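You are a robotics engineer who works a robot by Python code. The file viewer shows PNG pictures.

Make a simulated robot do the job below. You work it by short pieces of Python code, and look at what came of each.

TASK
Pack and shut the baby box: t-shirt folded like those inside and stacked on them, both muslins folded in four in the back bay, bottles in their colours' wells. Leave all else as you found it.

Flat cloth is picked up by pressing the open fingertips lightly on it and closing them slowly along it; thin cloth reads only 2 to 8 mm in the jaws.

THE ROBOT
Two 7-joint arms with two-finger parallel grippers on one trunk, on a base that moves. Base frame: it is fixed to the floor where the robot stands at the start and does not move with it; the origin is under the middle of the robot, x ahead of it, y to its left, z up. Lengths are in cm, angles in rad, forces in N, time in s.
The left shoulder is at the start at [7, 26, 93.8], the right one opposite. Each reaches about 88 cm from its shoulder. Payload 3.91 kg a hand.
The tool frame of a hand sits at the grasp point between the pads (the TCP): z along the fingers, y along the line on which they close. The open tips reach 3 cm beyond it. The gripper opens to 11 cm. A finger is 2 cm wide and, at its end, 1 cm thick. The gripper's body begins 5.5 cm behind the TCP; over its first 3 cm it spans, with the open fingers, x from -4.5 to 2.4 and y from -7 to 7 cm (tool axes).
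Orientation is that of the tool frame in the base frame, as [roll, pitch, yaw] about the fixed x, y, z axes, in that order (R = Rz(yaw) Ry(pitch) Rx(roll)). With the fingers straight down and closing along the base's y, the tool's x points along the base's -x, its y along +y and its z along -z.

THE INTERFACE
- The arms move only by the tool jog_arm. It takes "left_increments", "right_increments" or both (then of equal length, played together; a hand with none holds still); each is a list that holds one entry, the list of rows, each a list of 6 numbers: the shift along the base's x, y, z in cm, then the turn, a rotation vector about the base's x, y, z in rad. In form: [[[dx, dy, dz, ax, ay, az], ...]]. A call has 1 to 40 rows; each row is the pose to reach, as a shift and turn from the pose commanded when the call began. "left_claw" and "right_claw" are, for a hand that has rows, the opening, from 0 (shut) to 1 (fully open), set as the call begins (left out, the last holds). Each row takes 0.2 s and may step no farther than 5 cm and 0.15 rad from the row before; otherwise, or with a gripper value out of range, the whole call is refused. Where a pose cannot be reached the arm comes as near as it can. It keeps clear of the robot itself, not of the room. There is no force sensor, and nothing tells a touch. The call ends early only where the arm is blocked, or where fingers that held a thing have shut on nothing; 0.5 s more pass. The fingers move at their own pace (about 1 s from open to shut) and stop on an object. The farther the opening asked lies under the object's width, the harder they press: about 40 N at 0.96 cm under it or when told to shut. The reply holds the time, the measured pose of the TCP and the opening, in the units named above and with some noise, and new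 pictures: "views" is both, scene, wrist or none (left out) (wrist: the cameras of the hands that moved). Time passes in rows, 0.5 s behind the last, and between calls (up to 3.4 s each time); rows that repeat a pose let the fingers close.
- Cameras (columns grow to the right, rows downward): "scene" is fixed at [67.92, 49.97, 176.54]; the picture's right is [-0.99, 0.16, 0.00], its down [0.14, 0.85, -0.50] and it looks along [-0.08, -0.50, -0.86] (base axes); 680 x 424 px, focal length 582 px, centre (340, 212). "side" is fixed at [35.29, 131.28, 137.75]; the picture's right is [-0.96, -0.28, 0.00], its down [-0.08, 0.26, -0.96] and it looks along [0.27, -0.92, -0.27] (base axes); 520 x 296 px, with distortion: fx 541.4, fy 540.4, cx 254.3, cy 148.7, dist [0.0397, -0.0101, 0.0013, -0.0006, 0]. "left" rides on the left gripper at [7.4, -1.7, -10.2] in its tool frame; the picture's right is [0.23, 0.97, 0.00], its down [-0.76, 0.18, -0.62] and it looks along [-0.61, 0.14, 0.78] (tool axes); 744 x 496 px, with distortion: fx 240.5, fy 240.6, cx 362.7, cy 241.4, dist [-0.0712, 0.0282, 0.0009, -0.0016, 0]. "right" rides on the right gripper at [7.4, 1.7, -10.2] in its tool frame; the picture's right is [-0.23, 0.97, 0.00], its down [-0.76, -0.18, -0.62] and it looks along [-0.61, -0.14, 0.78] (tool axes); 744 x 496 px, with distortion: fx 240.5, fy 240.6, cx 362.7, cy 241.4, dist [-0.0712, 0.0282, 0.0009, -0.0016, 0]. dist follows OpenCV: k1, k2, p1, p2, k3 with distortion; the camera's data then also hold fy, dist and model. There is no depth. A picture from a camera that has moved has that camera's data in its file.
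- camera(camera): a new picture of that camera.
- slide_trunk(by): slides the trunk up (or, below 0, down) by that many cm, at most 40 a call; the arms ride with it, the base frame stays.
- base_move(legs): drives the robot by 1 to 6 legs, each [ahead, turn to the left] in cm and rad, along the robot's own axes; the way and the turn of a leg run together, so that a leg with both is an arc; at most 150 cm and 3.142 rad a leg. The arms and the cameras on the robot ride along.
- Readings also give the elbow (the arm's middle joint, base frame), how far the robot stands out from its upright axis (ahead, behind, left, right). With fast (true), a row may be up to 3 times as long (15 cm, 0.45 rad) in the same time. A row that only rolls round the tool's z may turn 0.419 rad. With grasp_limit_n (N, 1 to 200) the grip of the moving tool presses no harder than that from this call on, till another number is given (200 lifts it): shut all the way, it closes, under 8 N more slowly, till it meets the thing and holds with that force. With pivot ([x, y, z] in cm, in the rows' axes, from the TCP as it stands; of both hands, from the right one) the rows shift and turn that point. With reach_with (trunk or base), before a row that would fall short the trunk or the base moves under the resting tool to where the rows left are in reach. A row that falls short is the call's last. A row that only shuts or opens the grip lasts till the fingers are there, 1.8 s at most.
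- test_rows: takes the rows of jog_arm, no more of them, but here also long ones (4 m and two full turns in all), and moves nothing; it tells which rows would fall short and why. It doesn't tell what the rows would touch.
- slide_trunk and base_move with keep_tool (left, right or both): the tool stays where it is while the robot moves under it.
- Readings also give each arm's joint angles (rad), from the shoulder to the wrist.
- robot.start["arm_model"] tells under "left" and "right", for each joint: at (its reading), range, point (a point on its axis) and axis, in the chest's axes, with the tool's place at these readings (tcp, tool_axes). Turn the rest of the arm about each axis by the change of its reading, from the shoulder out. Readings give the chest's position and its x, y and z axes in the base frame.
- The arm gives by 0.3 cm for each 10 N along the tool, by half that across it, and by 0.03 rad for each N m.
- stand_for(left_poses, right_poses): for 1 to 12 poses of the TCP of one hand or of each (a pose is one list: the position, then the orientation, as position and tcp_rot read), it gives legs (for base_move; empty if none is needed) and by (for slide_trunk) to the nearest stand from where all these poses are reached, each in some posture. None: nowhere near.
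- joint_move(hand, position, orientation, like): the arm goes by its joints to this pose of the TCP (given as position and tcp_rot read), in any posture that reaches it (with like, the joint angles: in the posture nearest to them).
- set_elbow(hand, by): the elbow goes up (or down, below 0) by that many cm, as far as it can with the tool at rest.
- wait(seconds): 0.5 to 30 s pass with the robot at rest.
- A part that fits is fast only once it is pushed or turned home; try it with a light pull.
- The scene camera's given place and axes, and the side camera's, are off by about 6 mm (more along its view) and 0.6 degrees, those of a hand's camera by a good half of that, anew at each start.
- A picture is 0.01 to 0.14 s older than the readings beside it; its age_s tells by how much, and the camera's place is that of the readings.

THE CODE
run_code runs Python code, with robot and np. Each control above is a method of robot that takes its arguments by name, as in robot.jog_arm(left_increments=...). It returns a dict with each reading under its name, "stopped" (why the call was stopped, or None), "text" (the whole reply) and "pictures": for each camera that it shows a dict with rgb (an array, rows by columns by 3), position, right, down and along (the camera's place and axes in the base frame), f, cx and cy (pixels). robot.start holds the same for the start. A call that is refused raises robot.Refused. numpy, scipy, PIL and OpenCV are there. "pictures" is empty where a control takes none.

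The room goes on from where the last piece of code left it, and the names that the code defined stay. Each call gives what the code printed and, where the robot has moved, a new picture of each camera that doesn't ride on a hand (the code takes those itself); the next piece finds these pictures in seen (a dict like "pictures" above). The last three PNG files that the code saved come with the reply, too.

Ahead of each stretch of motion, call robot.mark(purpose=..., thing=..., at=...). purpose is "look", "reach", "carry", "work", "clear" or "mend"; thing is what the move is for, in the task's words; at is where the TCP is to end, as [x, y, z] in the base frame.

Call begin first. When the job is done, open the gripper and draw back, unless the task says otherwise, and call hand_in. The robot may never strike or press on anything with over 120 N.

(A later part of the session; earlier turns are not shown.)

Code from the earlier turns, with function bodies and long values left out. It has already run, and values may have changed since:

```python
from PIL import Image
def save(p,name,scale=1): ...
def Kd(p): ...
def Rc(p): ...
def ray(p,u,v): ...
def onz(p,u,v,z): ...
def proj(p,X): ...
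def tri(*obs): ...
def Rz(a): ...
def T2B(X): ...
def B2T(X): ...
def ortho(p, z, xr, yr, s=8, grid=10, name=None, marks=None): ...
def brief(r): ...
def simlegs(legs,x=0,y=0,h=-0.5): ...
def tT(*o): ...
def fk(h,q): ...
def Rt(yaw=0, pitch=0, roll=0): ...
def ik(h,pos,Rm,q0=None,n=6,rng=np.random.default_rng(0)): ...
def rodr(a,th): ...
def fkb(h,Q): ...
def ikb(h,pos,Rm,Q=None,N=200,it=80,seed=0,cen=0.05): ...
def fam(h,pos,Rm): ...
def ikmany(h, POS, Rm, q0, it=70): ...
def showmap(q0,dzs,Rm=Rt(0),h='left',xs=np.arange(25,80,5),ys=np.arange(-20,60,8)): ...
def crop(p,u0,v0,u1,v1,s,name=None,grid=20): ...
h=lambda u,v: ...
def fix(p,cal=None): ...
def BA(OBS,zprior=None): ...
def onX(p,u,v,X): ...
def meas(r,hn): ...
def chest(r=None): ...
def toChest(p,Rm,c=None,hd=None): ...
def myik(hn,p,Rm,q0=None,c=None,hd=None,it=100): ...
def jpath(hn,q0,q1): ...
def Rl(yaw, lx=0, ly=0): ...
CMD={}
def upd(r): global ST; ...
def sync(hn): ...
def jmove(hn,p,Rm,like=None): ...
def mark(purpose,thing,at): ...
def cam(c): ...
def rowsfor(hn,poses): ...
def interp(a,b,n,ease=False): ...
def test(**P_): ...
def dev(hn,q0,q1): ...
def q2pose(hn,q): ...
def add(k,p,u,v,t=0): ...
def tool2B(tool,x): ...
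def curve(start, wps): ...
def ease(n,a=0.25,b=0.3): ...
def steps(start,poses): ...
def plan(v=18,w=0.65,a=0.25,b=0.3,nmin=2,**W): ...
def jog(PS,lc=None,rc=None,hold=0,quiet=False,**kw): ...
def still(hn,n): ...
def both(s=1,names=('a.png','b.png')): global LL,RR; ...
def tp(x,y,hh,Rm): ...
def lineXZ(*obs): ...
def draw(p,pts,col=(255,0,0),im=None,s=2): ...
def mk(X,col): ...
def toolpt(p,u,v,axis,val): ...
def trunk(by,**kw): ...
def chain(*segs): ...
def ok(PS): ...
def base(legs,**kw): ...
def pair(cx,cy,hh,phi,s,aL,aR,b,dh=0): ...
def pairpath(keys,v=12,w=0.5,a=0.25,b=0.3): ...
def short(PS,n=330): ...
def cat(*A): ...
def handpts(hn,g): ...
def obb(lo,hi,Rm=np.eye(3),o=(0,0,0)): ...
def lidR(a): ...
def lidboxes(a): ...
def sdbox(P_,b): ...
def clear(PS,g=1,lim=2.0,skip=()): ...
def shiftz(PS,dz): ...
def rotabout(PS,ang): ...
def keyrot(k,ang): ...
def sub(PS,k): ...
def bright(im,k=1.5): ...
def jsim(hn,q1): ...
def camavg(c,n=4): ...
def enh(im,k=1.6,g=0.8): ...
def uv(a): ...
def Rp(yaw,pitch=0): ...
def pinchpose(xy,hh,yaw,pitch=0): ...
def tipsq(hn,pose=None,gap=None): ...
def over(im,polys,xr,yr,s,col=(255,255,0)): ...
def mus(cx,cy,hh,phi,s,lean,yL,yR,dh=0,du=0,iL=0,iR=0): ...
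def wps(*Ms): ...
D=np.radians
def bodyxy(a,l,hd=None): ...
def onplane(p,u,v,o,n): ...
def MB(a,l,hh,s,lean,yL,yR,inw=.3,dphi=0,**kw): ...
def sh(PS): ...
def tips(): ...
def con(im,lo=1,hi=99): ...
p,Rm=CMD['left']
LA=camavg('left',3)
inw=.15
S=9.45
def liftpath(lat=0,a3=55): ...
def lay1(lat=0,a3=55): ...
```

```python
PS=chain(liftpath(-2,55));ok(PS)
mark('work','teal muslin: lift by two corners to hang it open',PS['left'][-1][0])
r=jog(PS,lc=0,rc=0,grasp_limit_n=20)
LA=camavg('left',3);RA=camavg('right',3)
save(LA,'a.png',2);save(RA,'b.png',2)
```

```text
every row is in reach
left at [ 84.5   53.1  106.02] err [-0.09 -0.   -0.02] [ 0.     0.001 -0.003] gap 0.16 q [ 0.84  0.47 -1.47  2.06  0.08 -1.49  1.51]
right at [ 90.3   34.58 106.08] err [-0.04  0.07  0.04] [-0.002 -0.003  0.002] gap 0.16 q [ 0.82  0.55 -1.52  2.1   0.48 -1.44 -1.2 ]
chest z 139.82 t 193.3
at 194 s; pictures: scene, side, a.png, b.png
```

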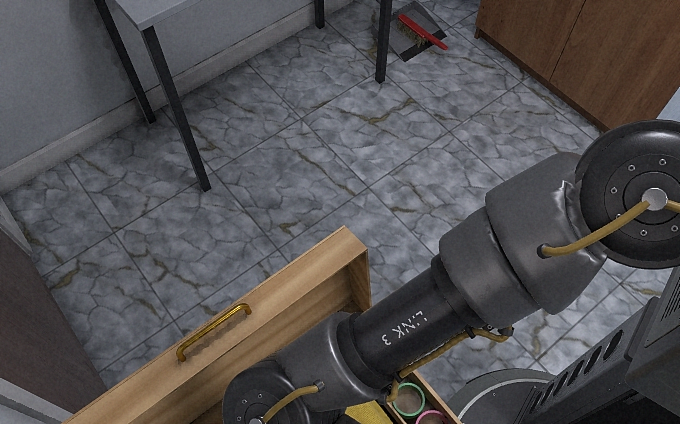

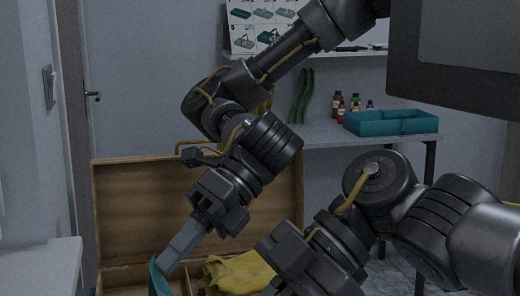

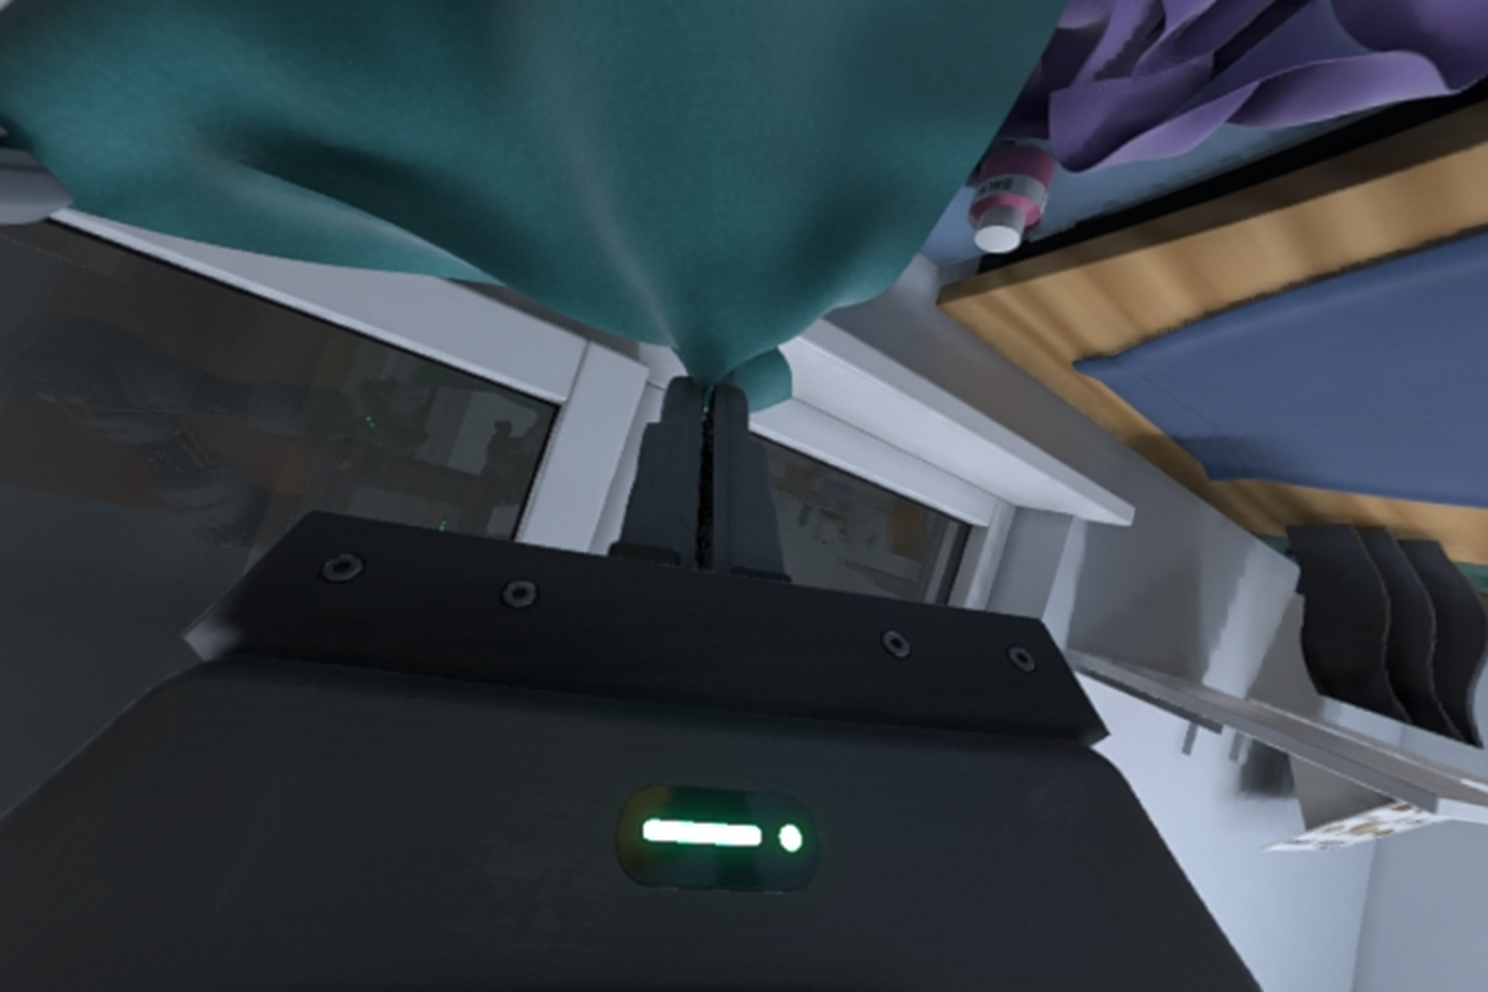

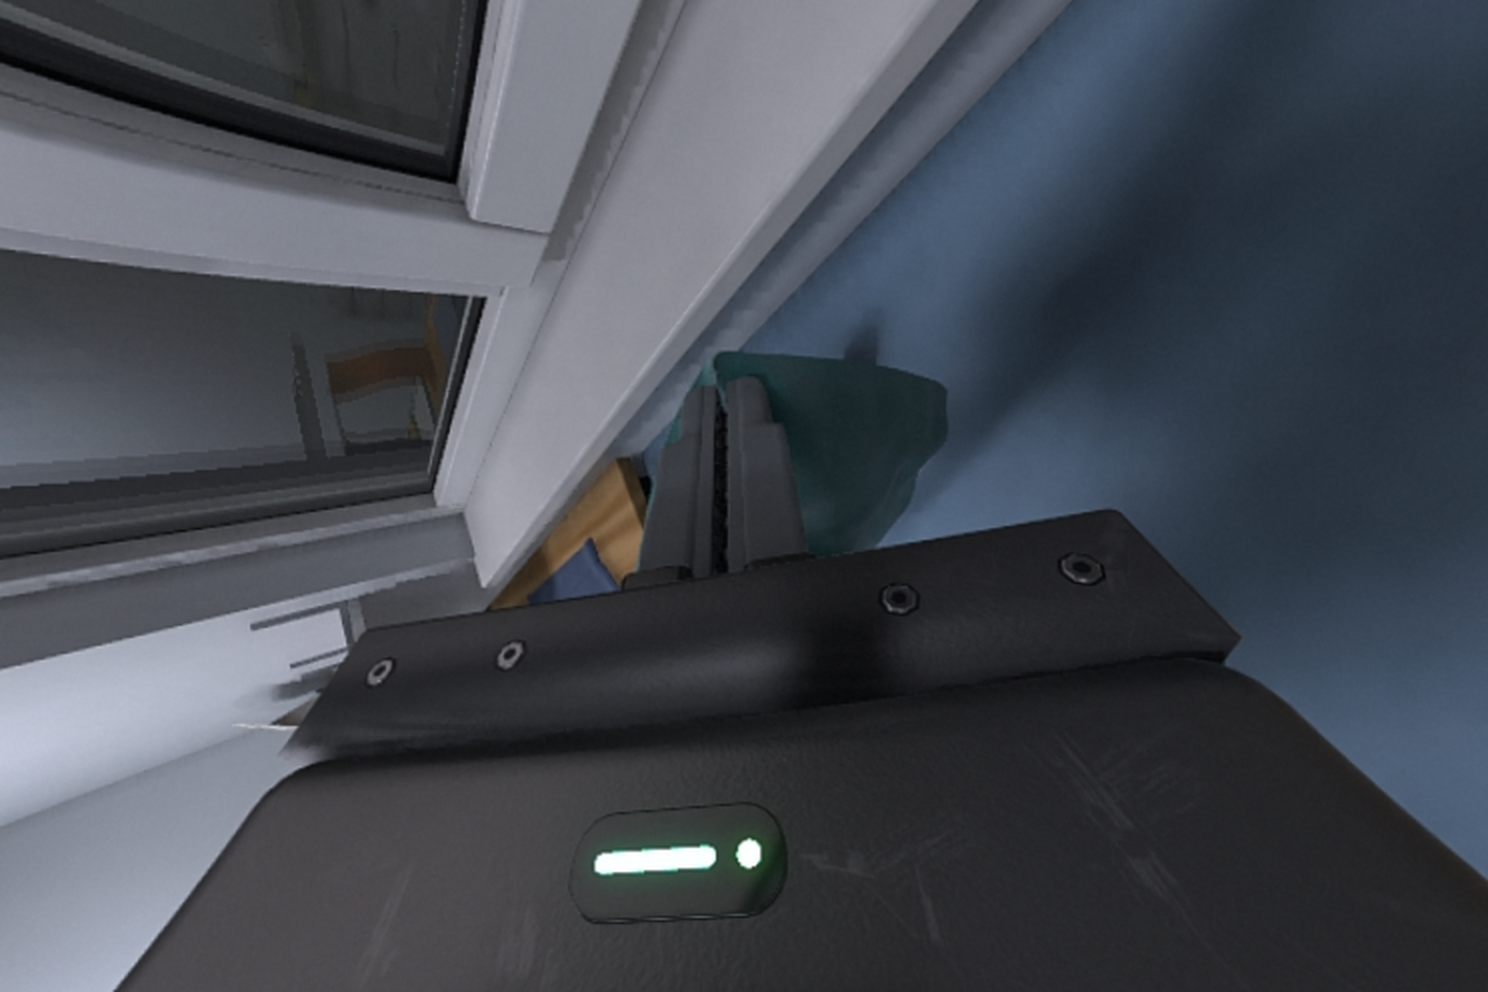

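```python
S=9.65
PS=chain(lay1(-2,55));ok(PS)
mark('work','teal muslin: first fold',PS['left'][-1][0])
r=jog(PS)
LA=camavg('left',3);RA=camavg('right',3)
save(LA,'a.png',2);save(RA,'b.png',2)
xr,yr=(60,100),(20,65)
Image.fromarray(np.hstack([enh(ortho(LA,76.2,xr,yr,s=16,grid=5),k=1.8),enh(ortho(RA,76.2,xr,yr,s=16,grid=5),k=1.8)])).save('c.png')
```

```text
every row is in reach
left at [68.85 48.54 88.1 ] err [-0.03  0.   -0.05] [-0.    -0.001  0.001] gap 0.16 q [ 0.86  0.39 -2.1   1.97  0.17 -1.39  1.98]
right at [74.83 29.37 88.13] err [ 0.02 -0.02 -0.02] [0.001 0.002 0.   ] gap 0.16 q [ 0.83  0.49 -2.17  2.    0.59 -1.32 -0.76]
chest z 139.87 t 197.5
at 198 s; pictures: scene, side, a.png, b.png, c.png
```

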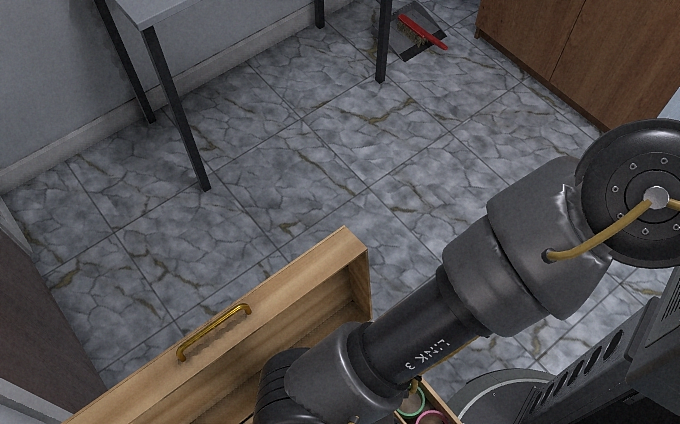

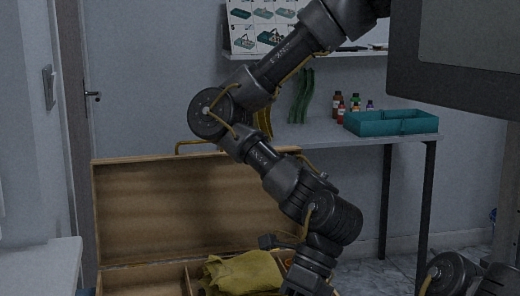

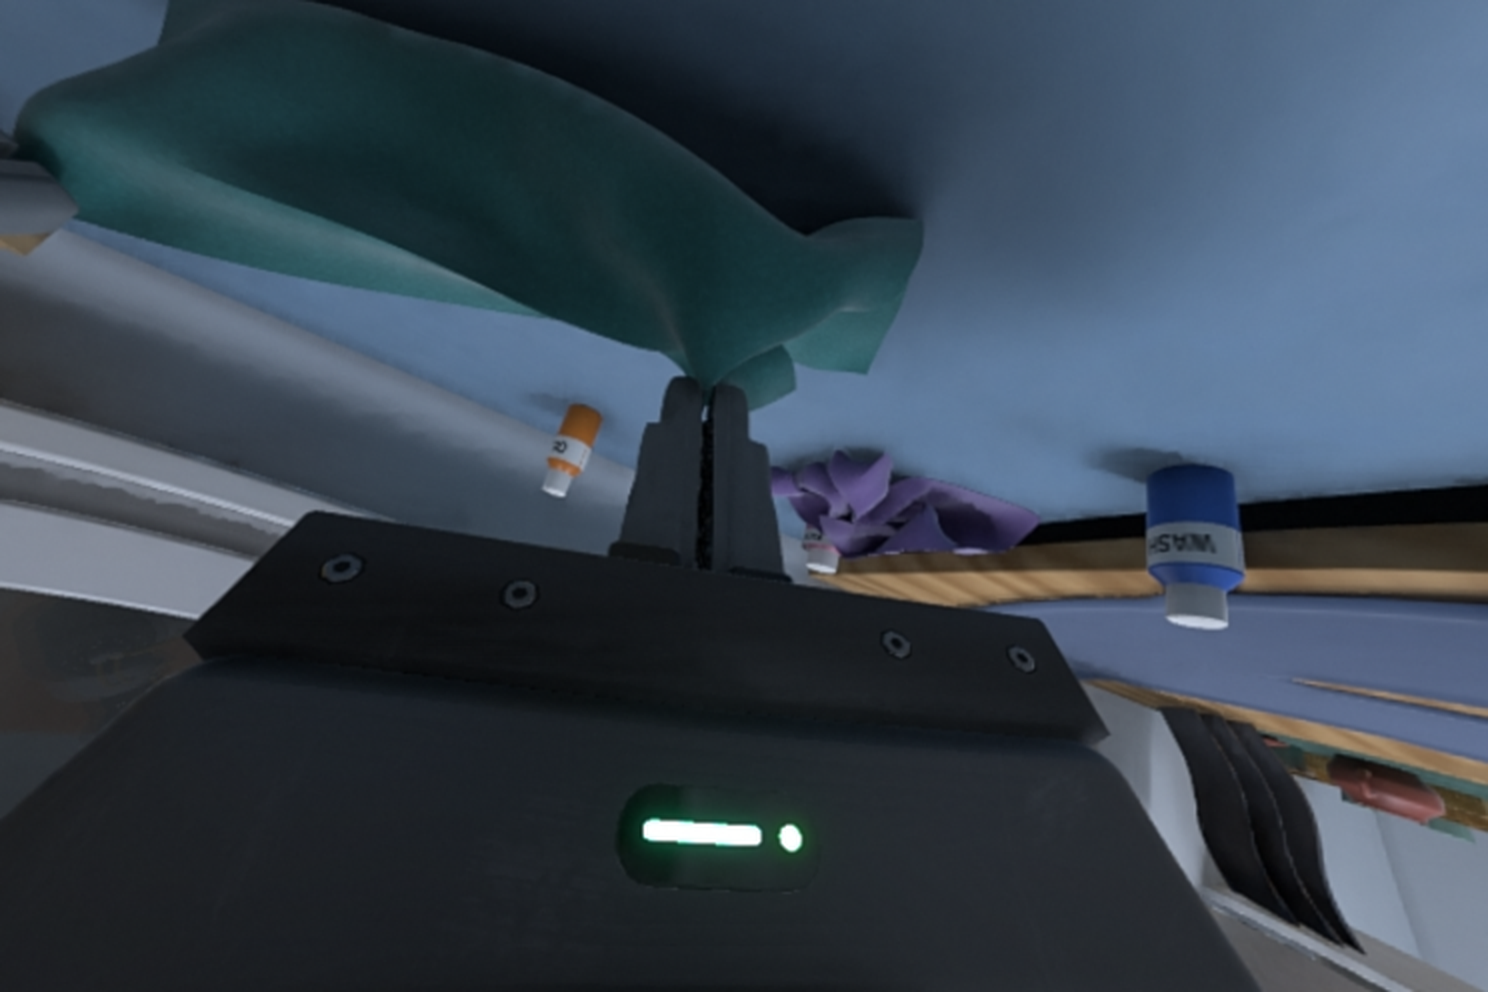

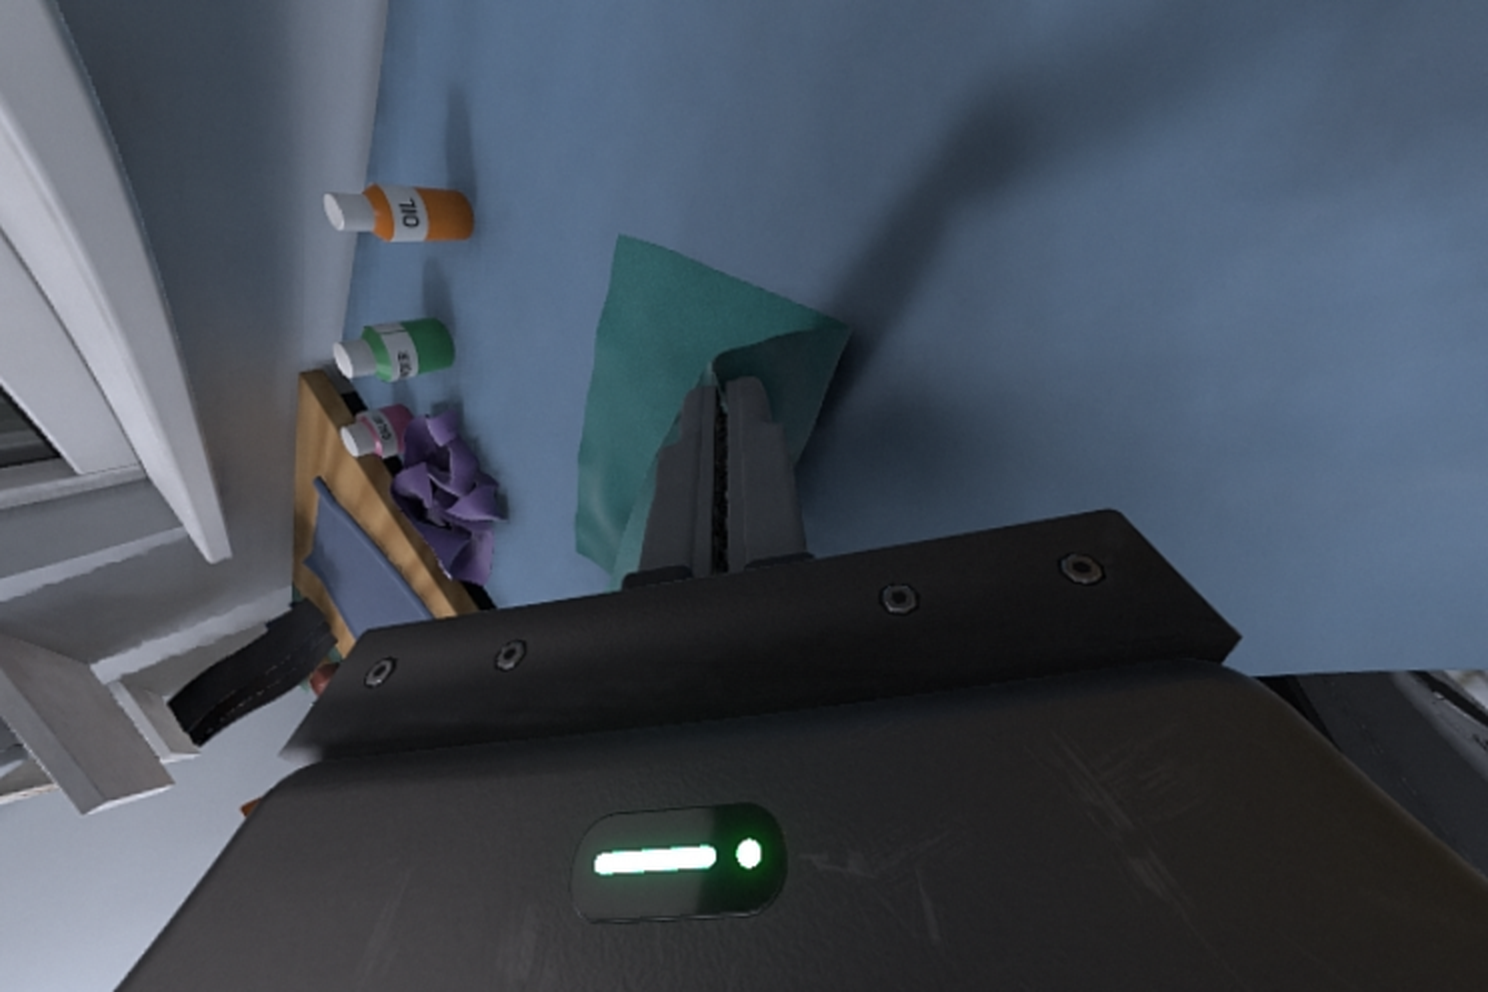

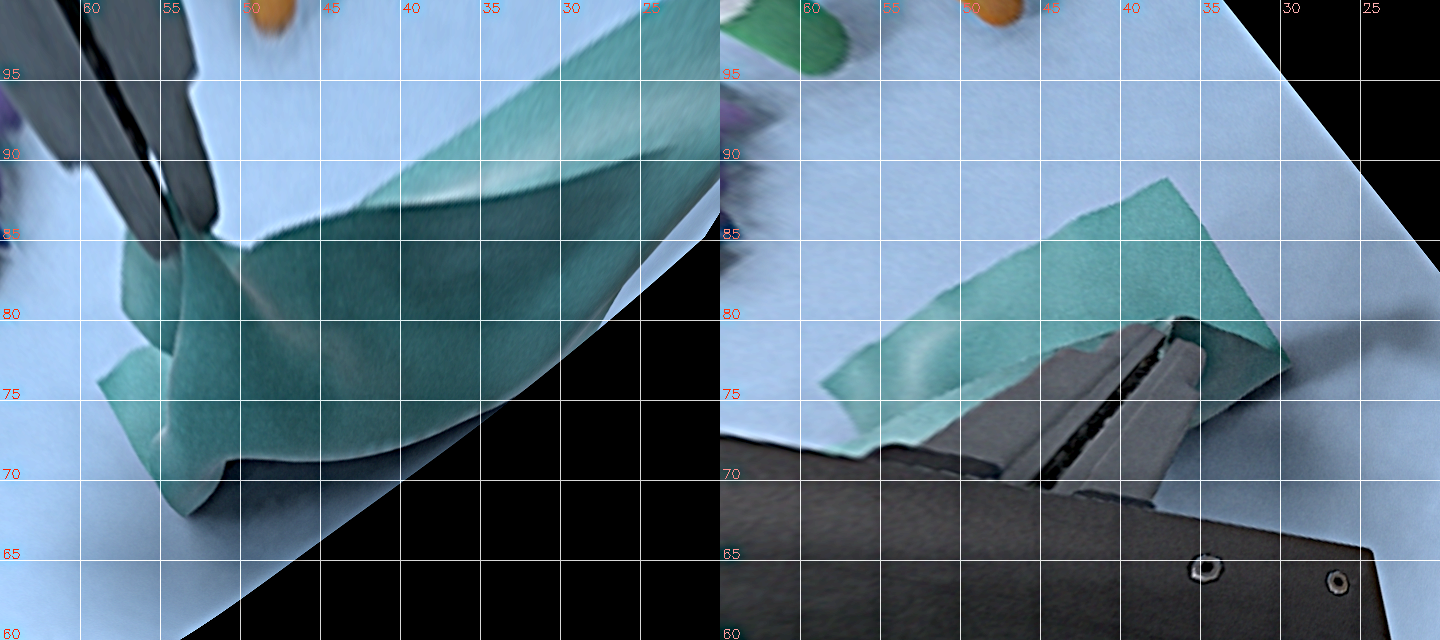

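```python
M1=mus(75.6,41.6,7.2,0.42,9.7,.48,D(0),D(135),iL=.13,iR=.13)
M2=mus(80.4,45.7,2.8,0.53,9.8,.25,D(0),D(135),iL=.1,iR=.1)
PS=plan(v=8,w=.5,**wps(M1,M2));ok(PS);clear(PS,.2)
mark('work','teal muslin: first fold',PS['left'][-1][0])
r=jog(PS)
LA=camavg('left',3);RA=camavg('right',3)
save(LA,'a.png',2);save(RA,'b.png',2)
xr,yr=(60,100),(20,65)
Image.fromarray(np.hstack([enh(ortho(LA,76.2,xr,yr,s=16,grid=5),k=1.8),enh(ortho(RA,76.2,xr,yr,s=16,grid=5),k=1.8)])).save('c.png')
```

```text
every row is in reach
clear: {}
left at [74.68 54.08 81.87] err [ 0.02  0.05 -0.02] [-0.002 -0.004  0.001] gap 0.16 q [ 0.23  0.25 -0.69  1.57 -0.74 -1.28  1.68]
right at [84.87 36.68 81.91] err [0.01 0.06 0.02] [ 0.003 -0.004 -0.003] gap 0.16 q [ 0.61  0.28 -1.11  1.34 -0.92 -0.88 -0.62]
chest z 139.79 t 200.6
at 201 s; pictures: scene, side, a.png, b.png, c.png
```

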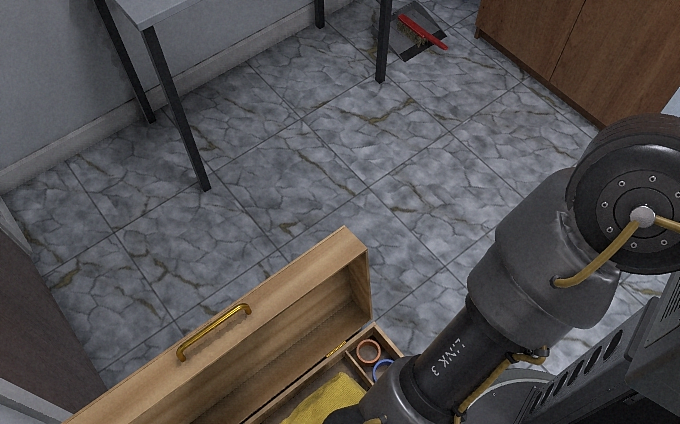

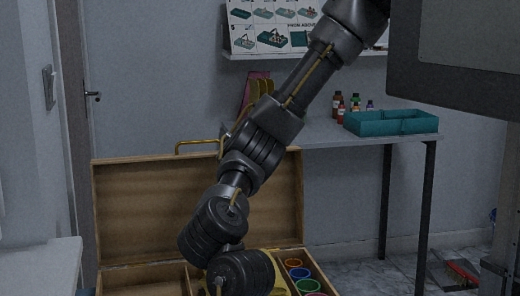

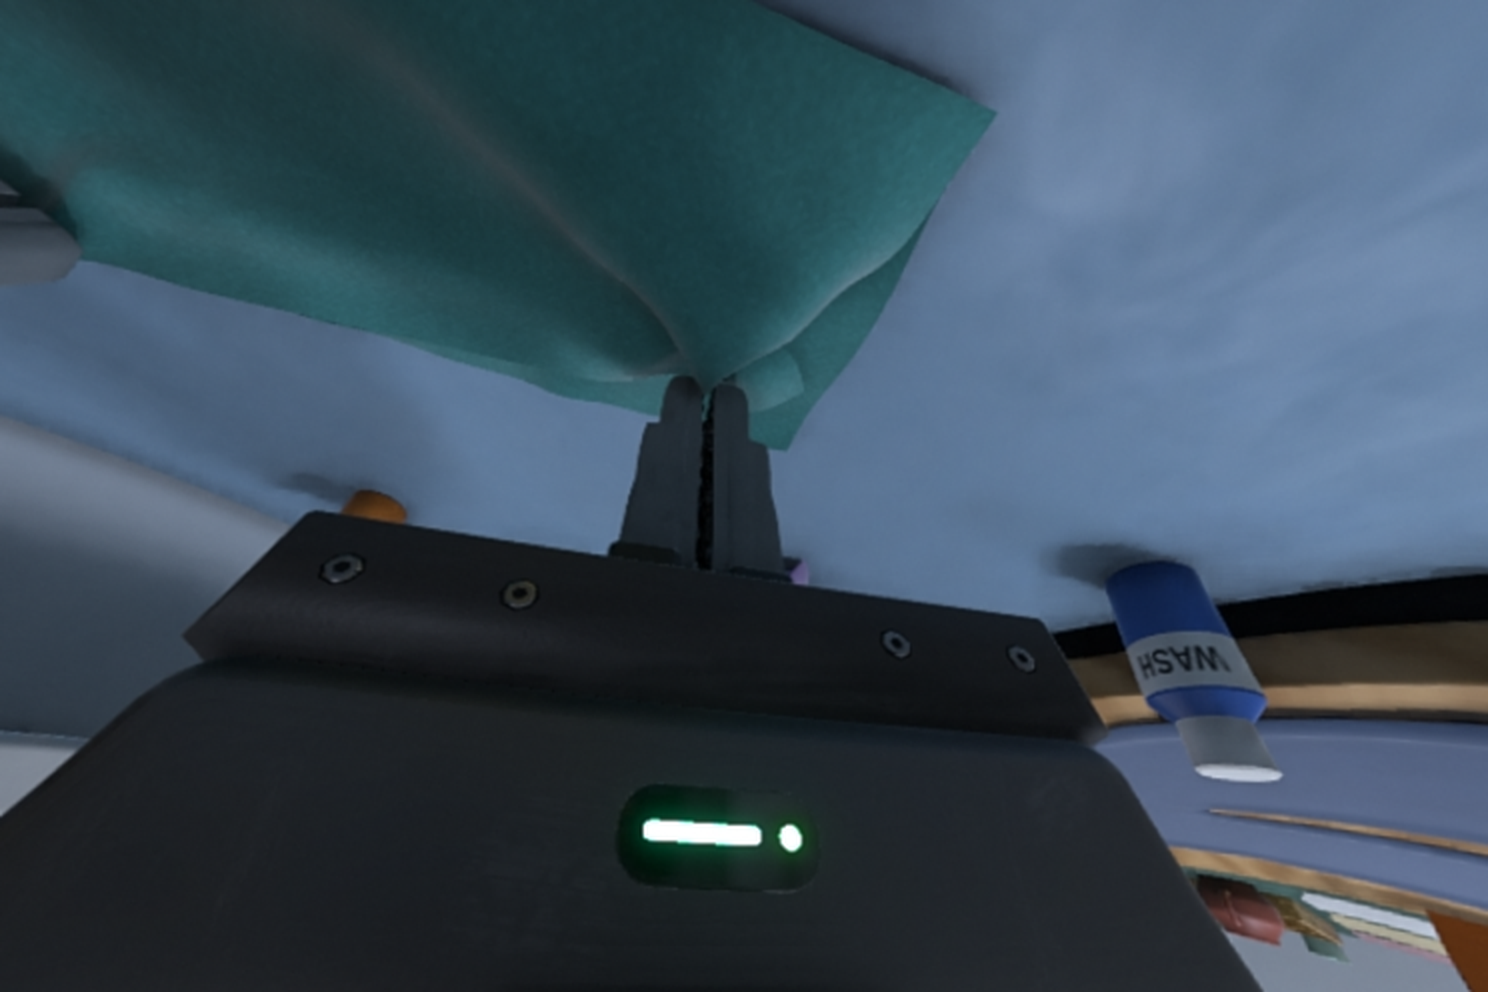

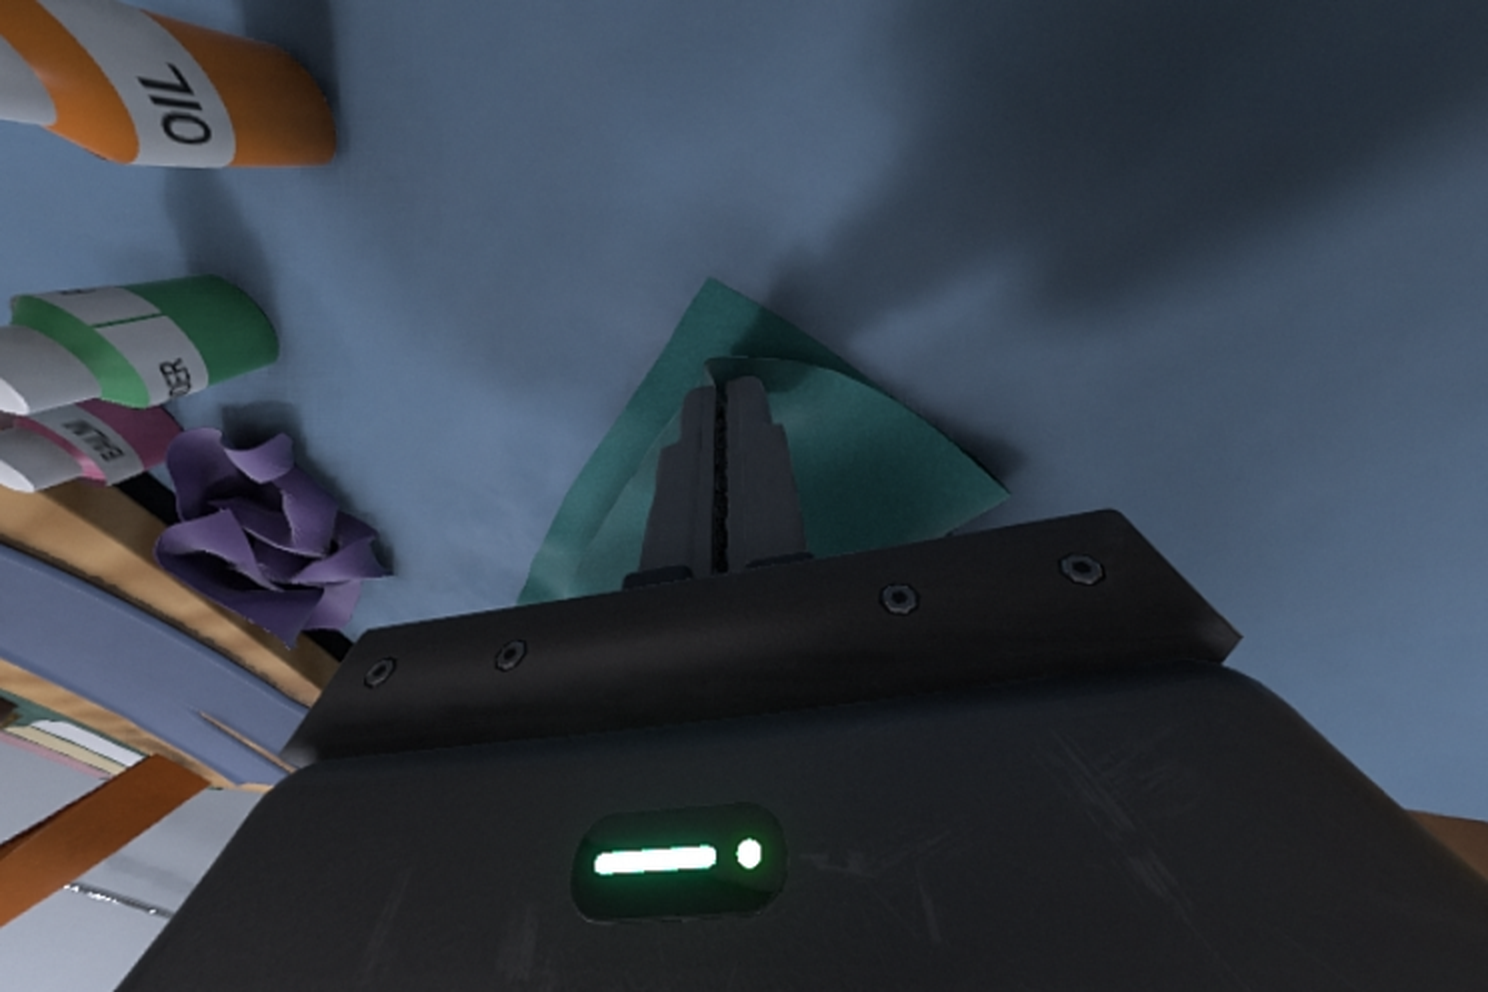

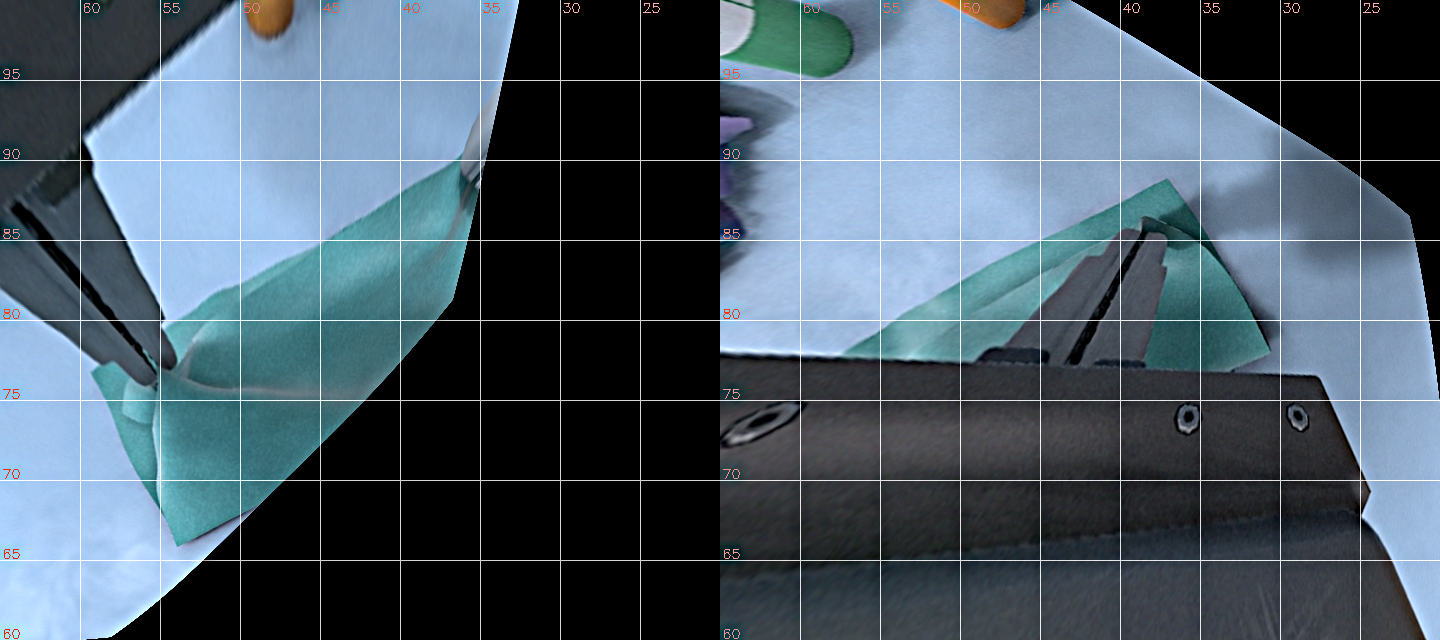

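```python
M=mus(81.9,46.65,0.55,0.49,9.82,.15,D(0),D(135),iL=.06,iR=.08)
PS=plan(v=5,w=.5,nmin=4,**wps(M));ok(PS);clear(PS,.2)
mark('work','teal muslin: first fold',PS['left'][-1][0])
r=jog(PS)
MU=mus(80.3,45.8,10,0.45,10.5,.2,D(-5),D(120),iL=.1,iR=.1)
PS=plan(v=12,w=.5,**wps(mus(81.9,46.65,3.5,0.49,9.9,.15,D(0),D(135),iL=.06,iR=.08),MU))
PS={hn:[CMD[hn]]*3+ps for hn,ps in PS.items()};ok(PS)
mark('clear','teal muslin',PS['left'][-1][0])
r=jog(PS,lc=3.4,rc=3.4)
LA=camavg('left',3);RA=camavg('right',3)
save(LA,'a.png',2);save(RA,'b.png',2)
xr,yr=(60,100),(20,65)
Image.fromarray(np.hstack([enh(ortho(LA,76.4,xr,yr,s=16,grid=5),k=1.8),enh(ortho(RA,76.4,xr,yr,s=16,grid=5),k=1.8)])).save('c.png')
```

```text
every row is in reach
clear: {}
left at [76.73 55.26 79.73] err [-0.07  0.    0.02] [ 0.    -0.002  0.001] gap 0.16 q [ 0.3   0.17 -0.58  1.35 -0.86 -1.25  1.6 ]
right at [86.21 37.62 79.69] err [-0.03  0.06 -0.02] [-0.001 -0.002  0.002] gap 0.16 q [ 0.66  0.17 -1.09  1.07 -0.97 -0.82 -0.65]
chest z 139.79 t 202.1
every row is in reach
left at [75.06 55.33 89.14] err [-0.01  0.07  0.01] [ 0.001 -0.002 -0.002] gap 3.36 q [ 0.04 -0.07 -0.18  1.8  -0.51 -1.63  0.76]
right at [84.48 35.85 89.15] err [0.02 0.03 0.02] [ 0.002 -0.003  0.001] gap 3.36 q [ 0.65  0.25 -0.94  1.5  -1.44 -0.97  0.1 ]
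chest z 139.77 t 205.5
at 205 s; pictures: scene, side, a.png, b.png, c.png
```

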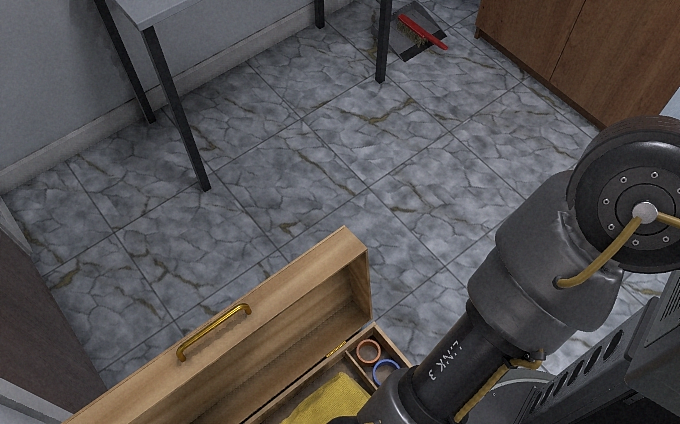

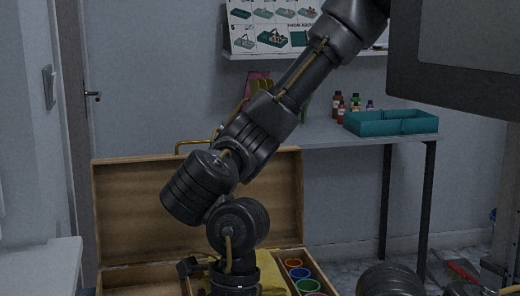

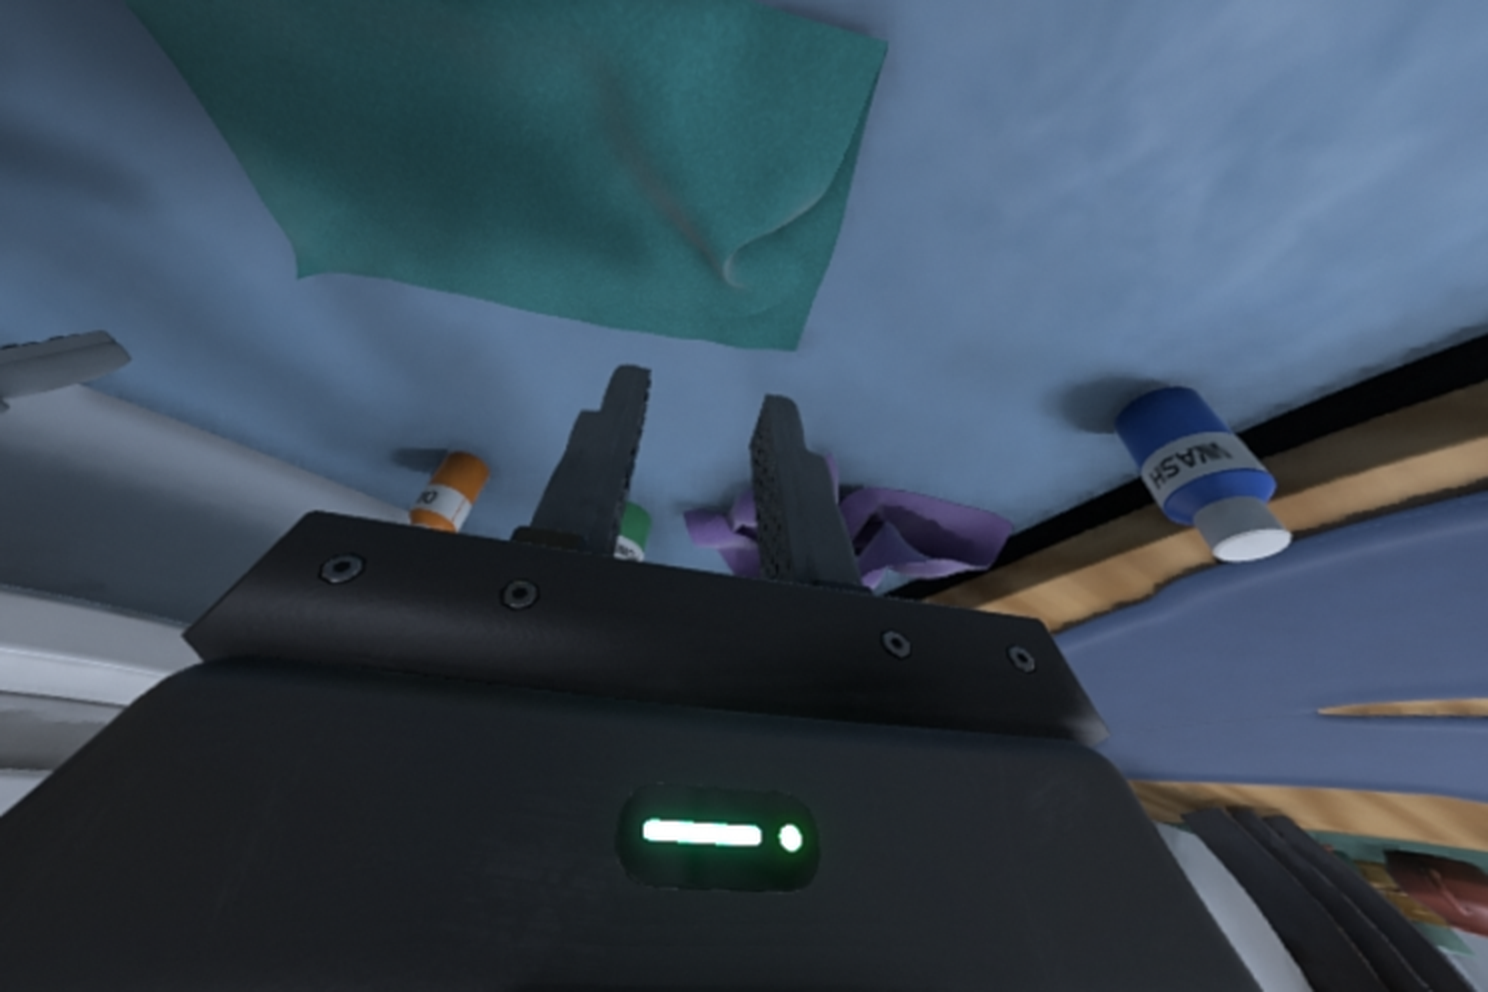

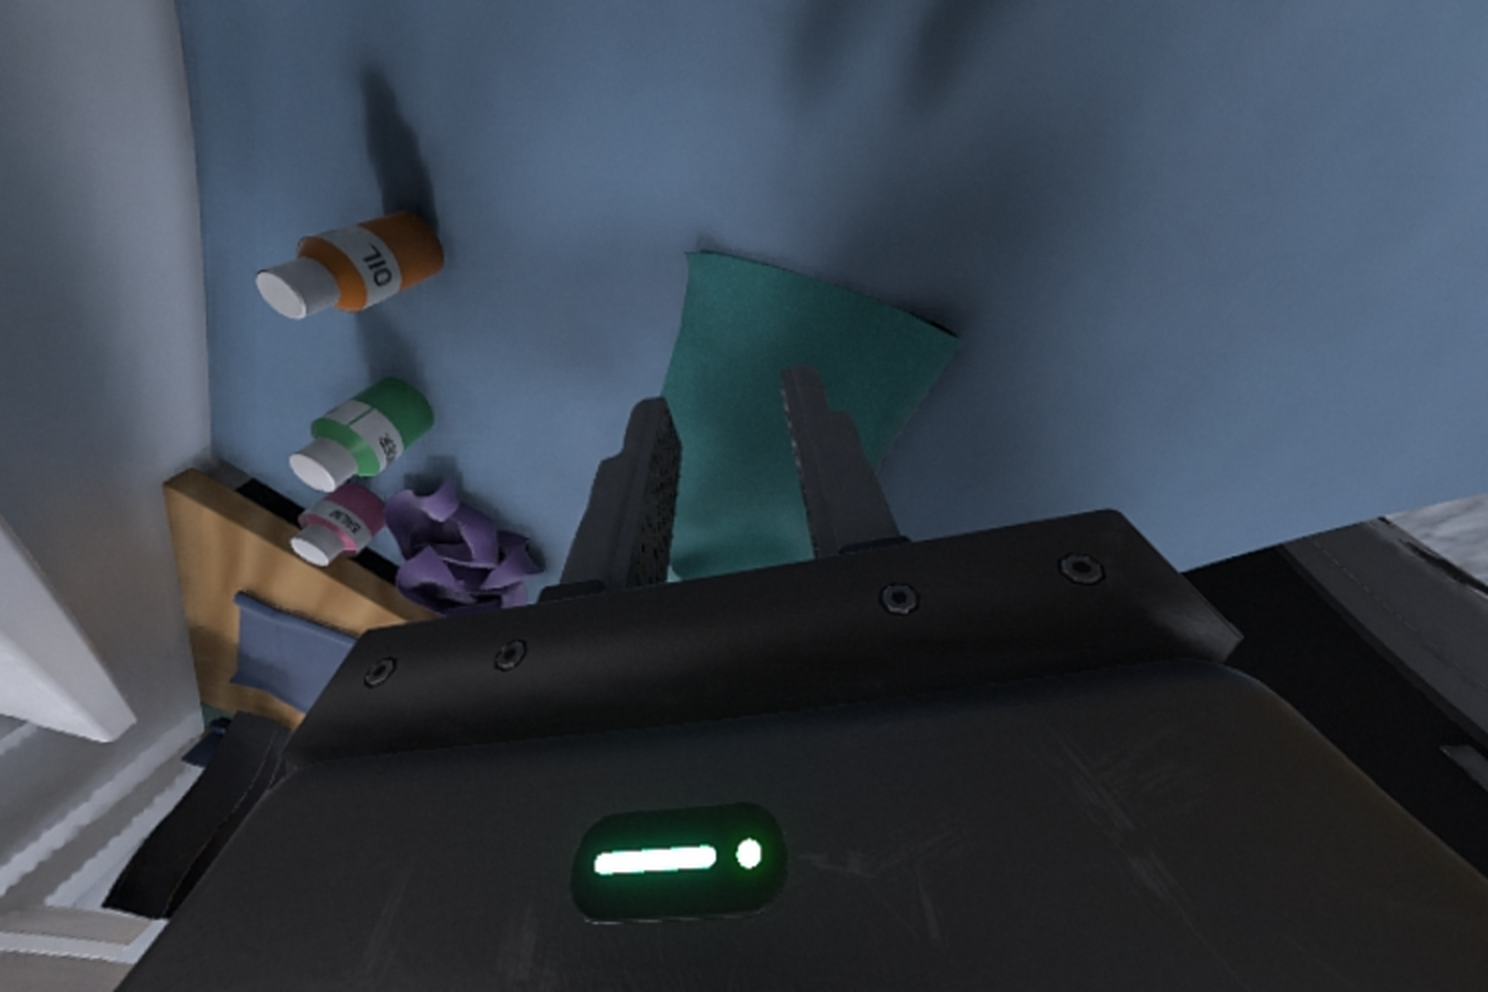

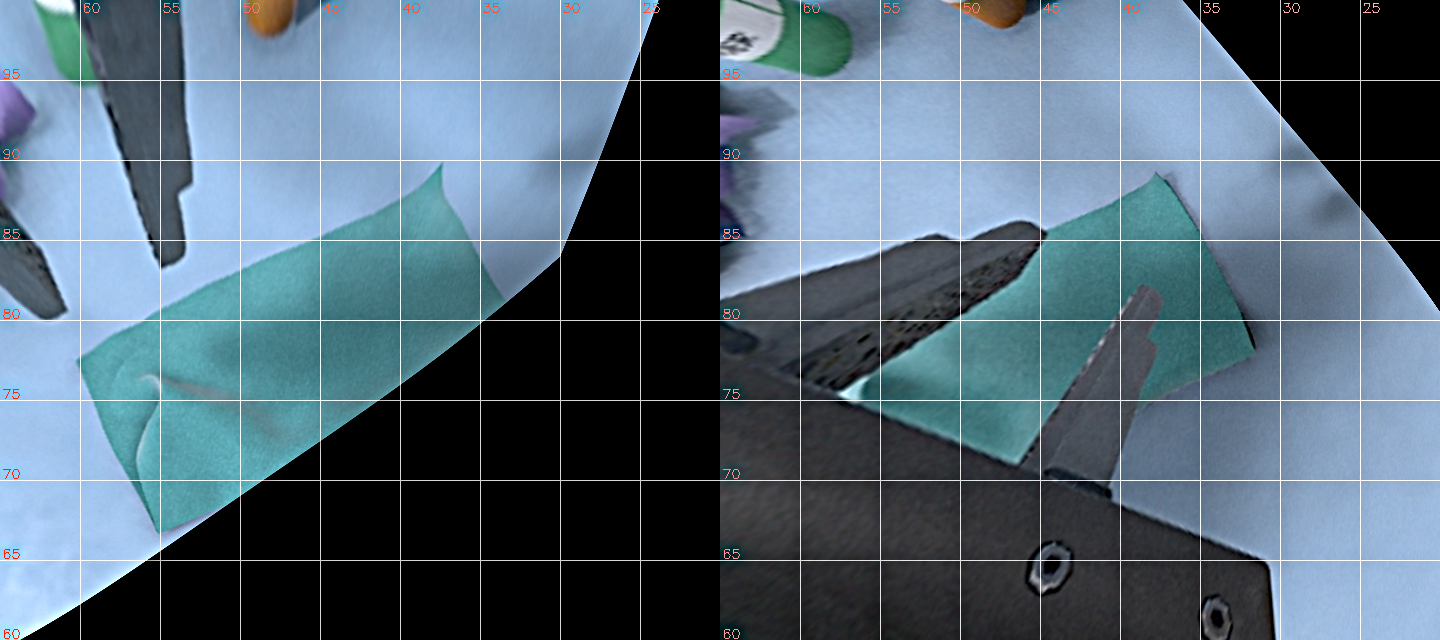

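```python
LA=camavg('left',10)
Image.fromarray(con(crop(LA,260,0,460,185,6,grid=0),0.5,80)).save('a.png')
TEAL1=(LA,RA)
```

```text
at 205 s; pictures: a.png
```

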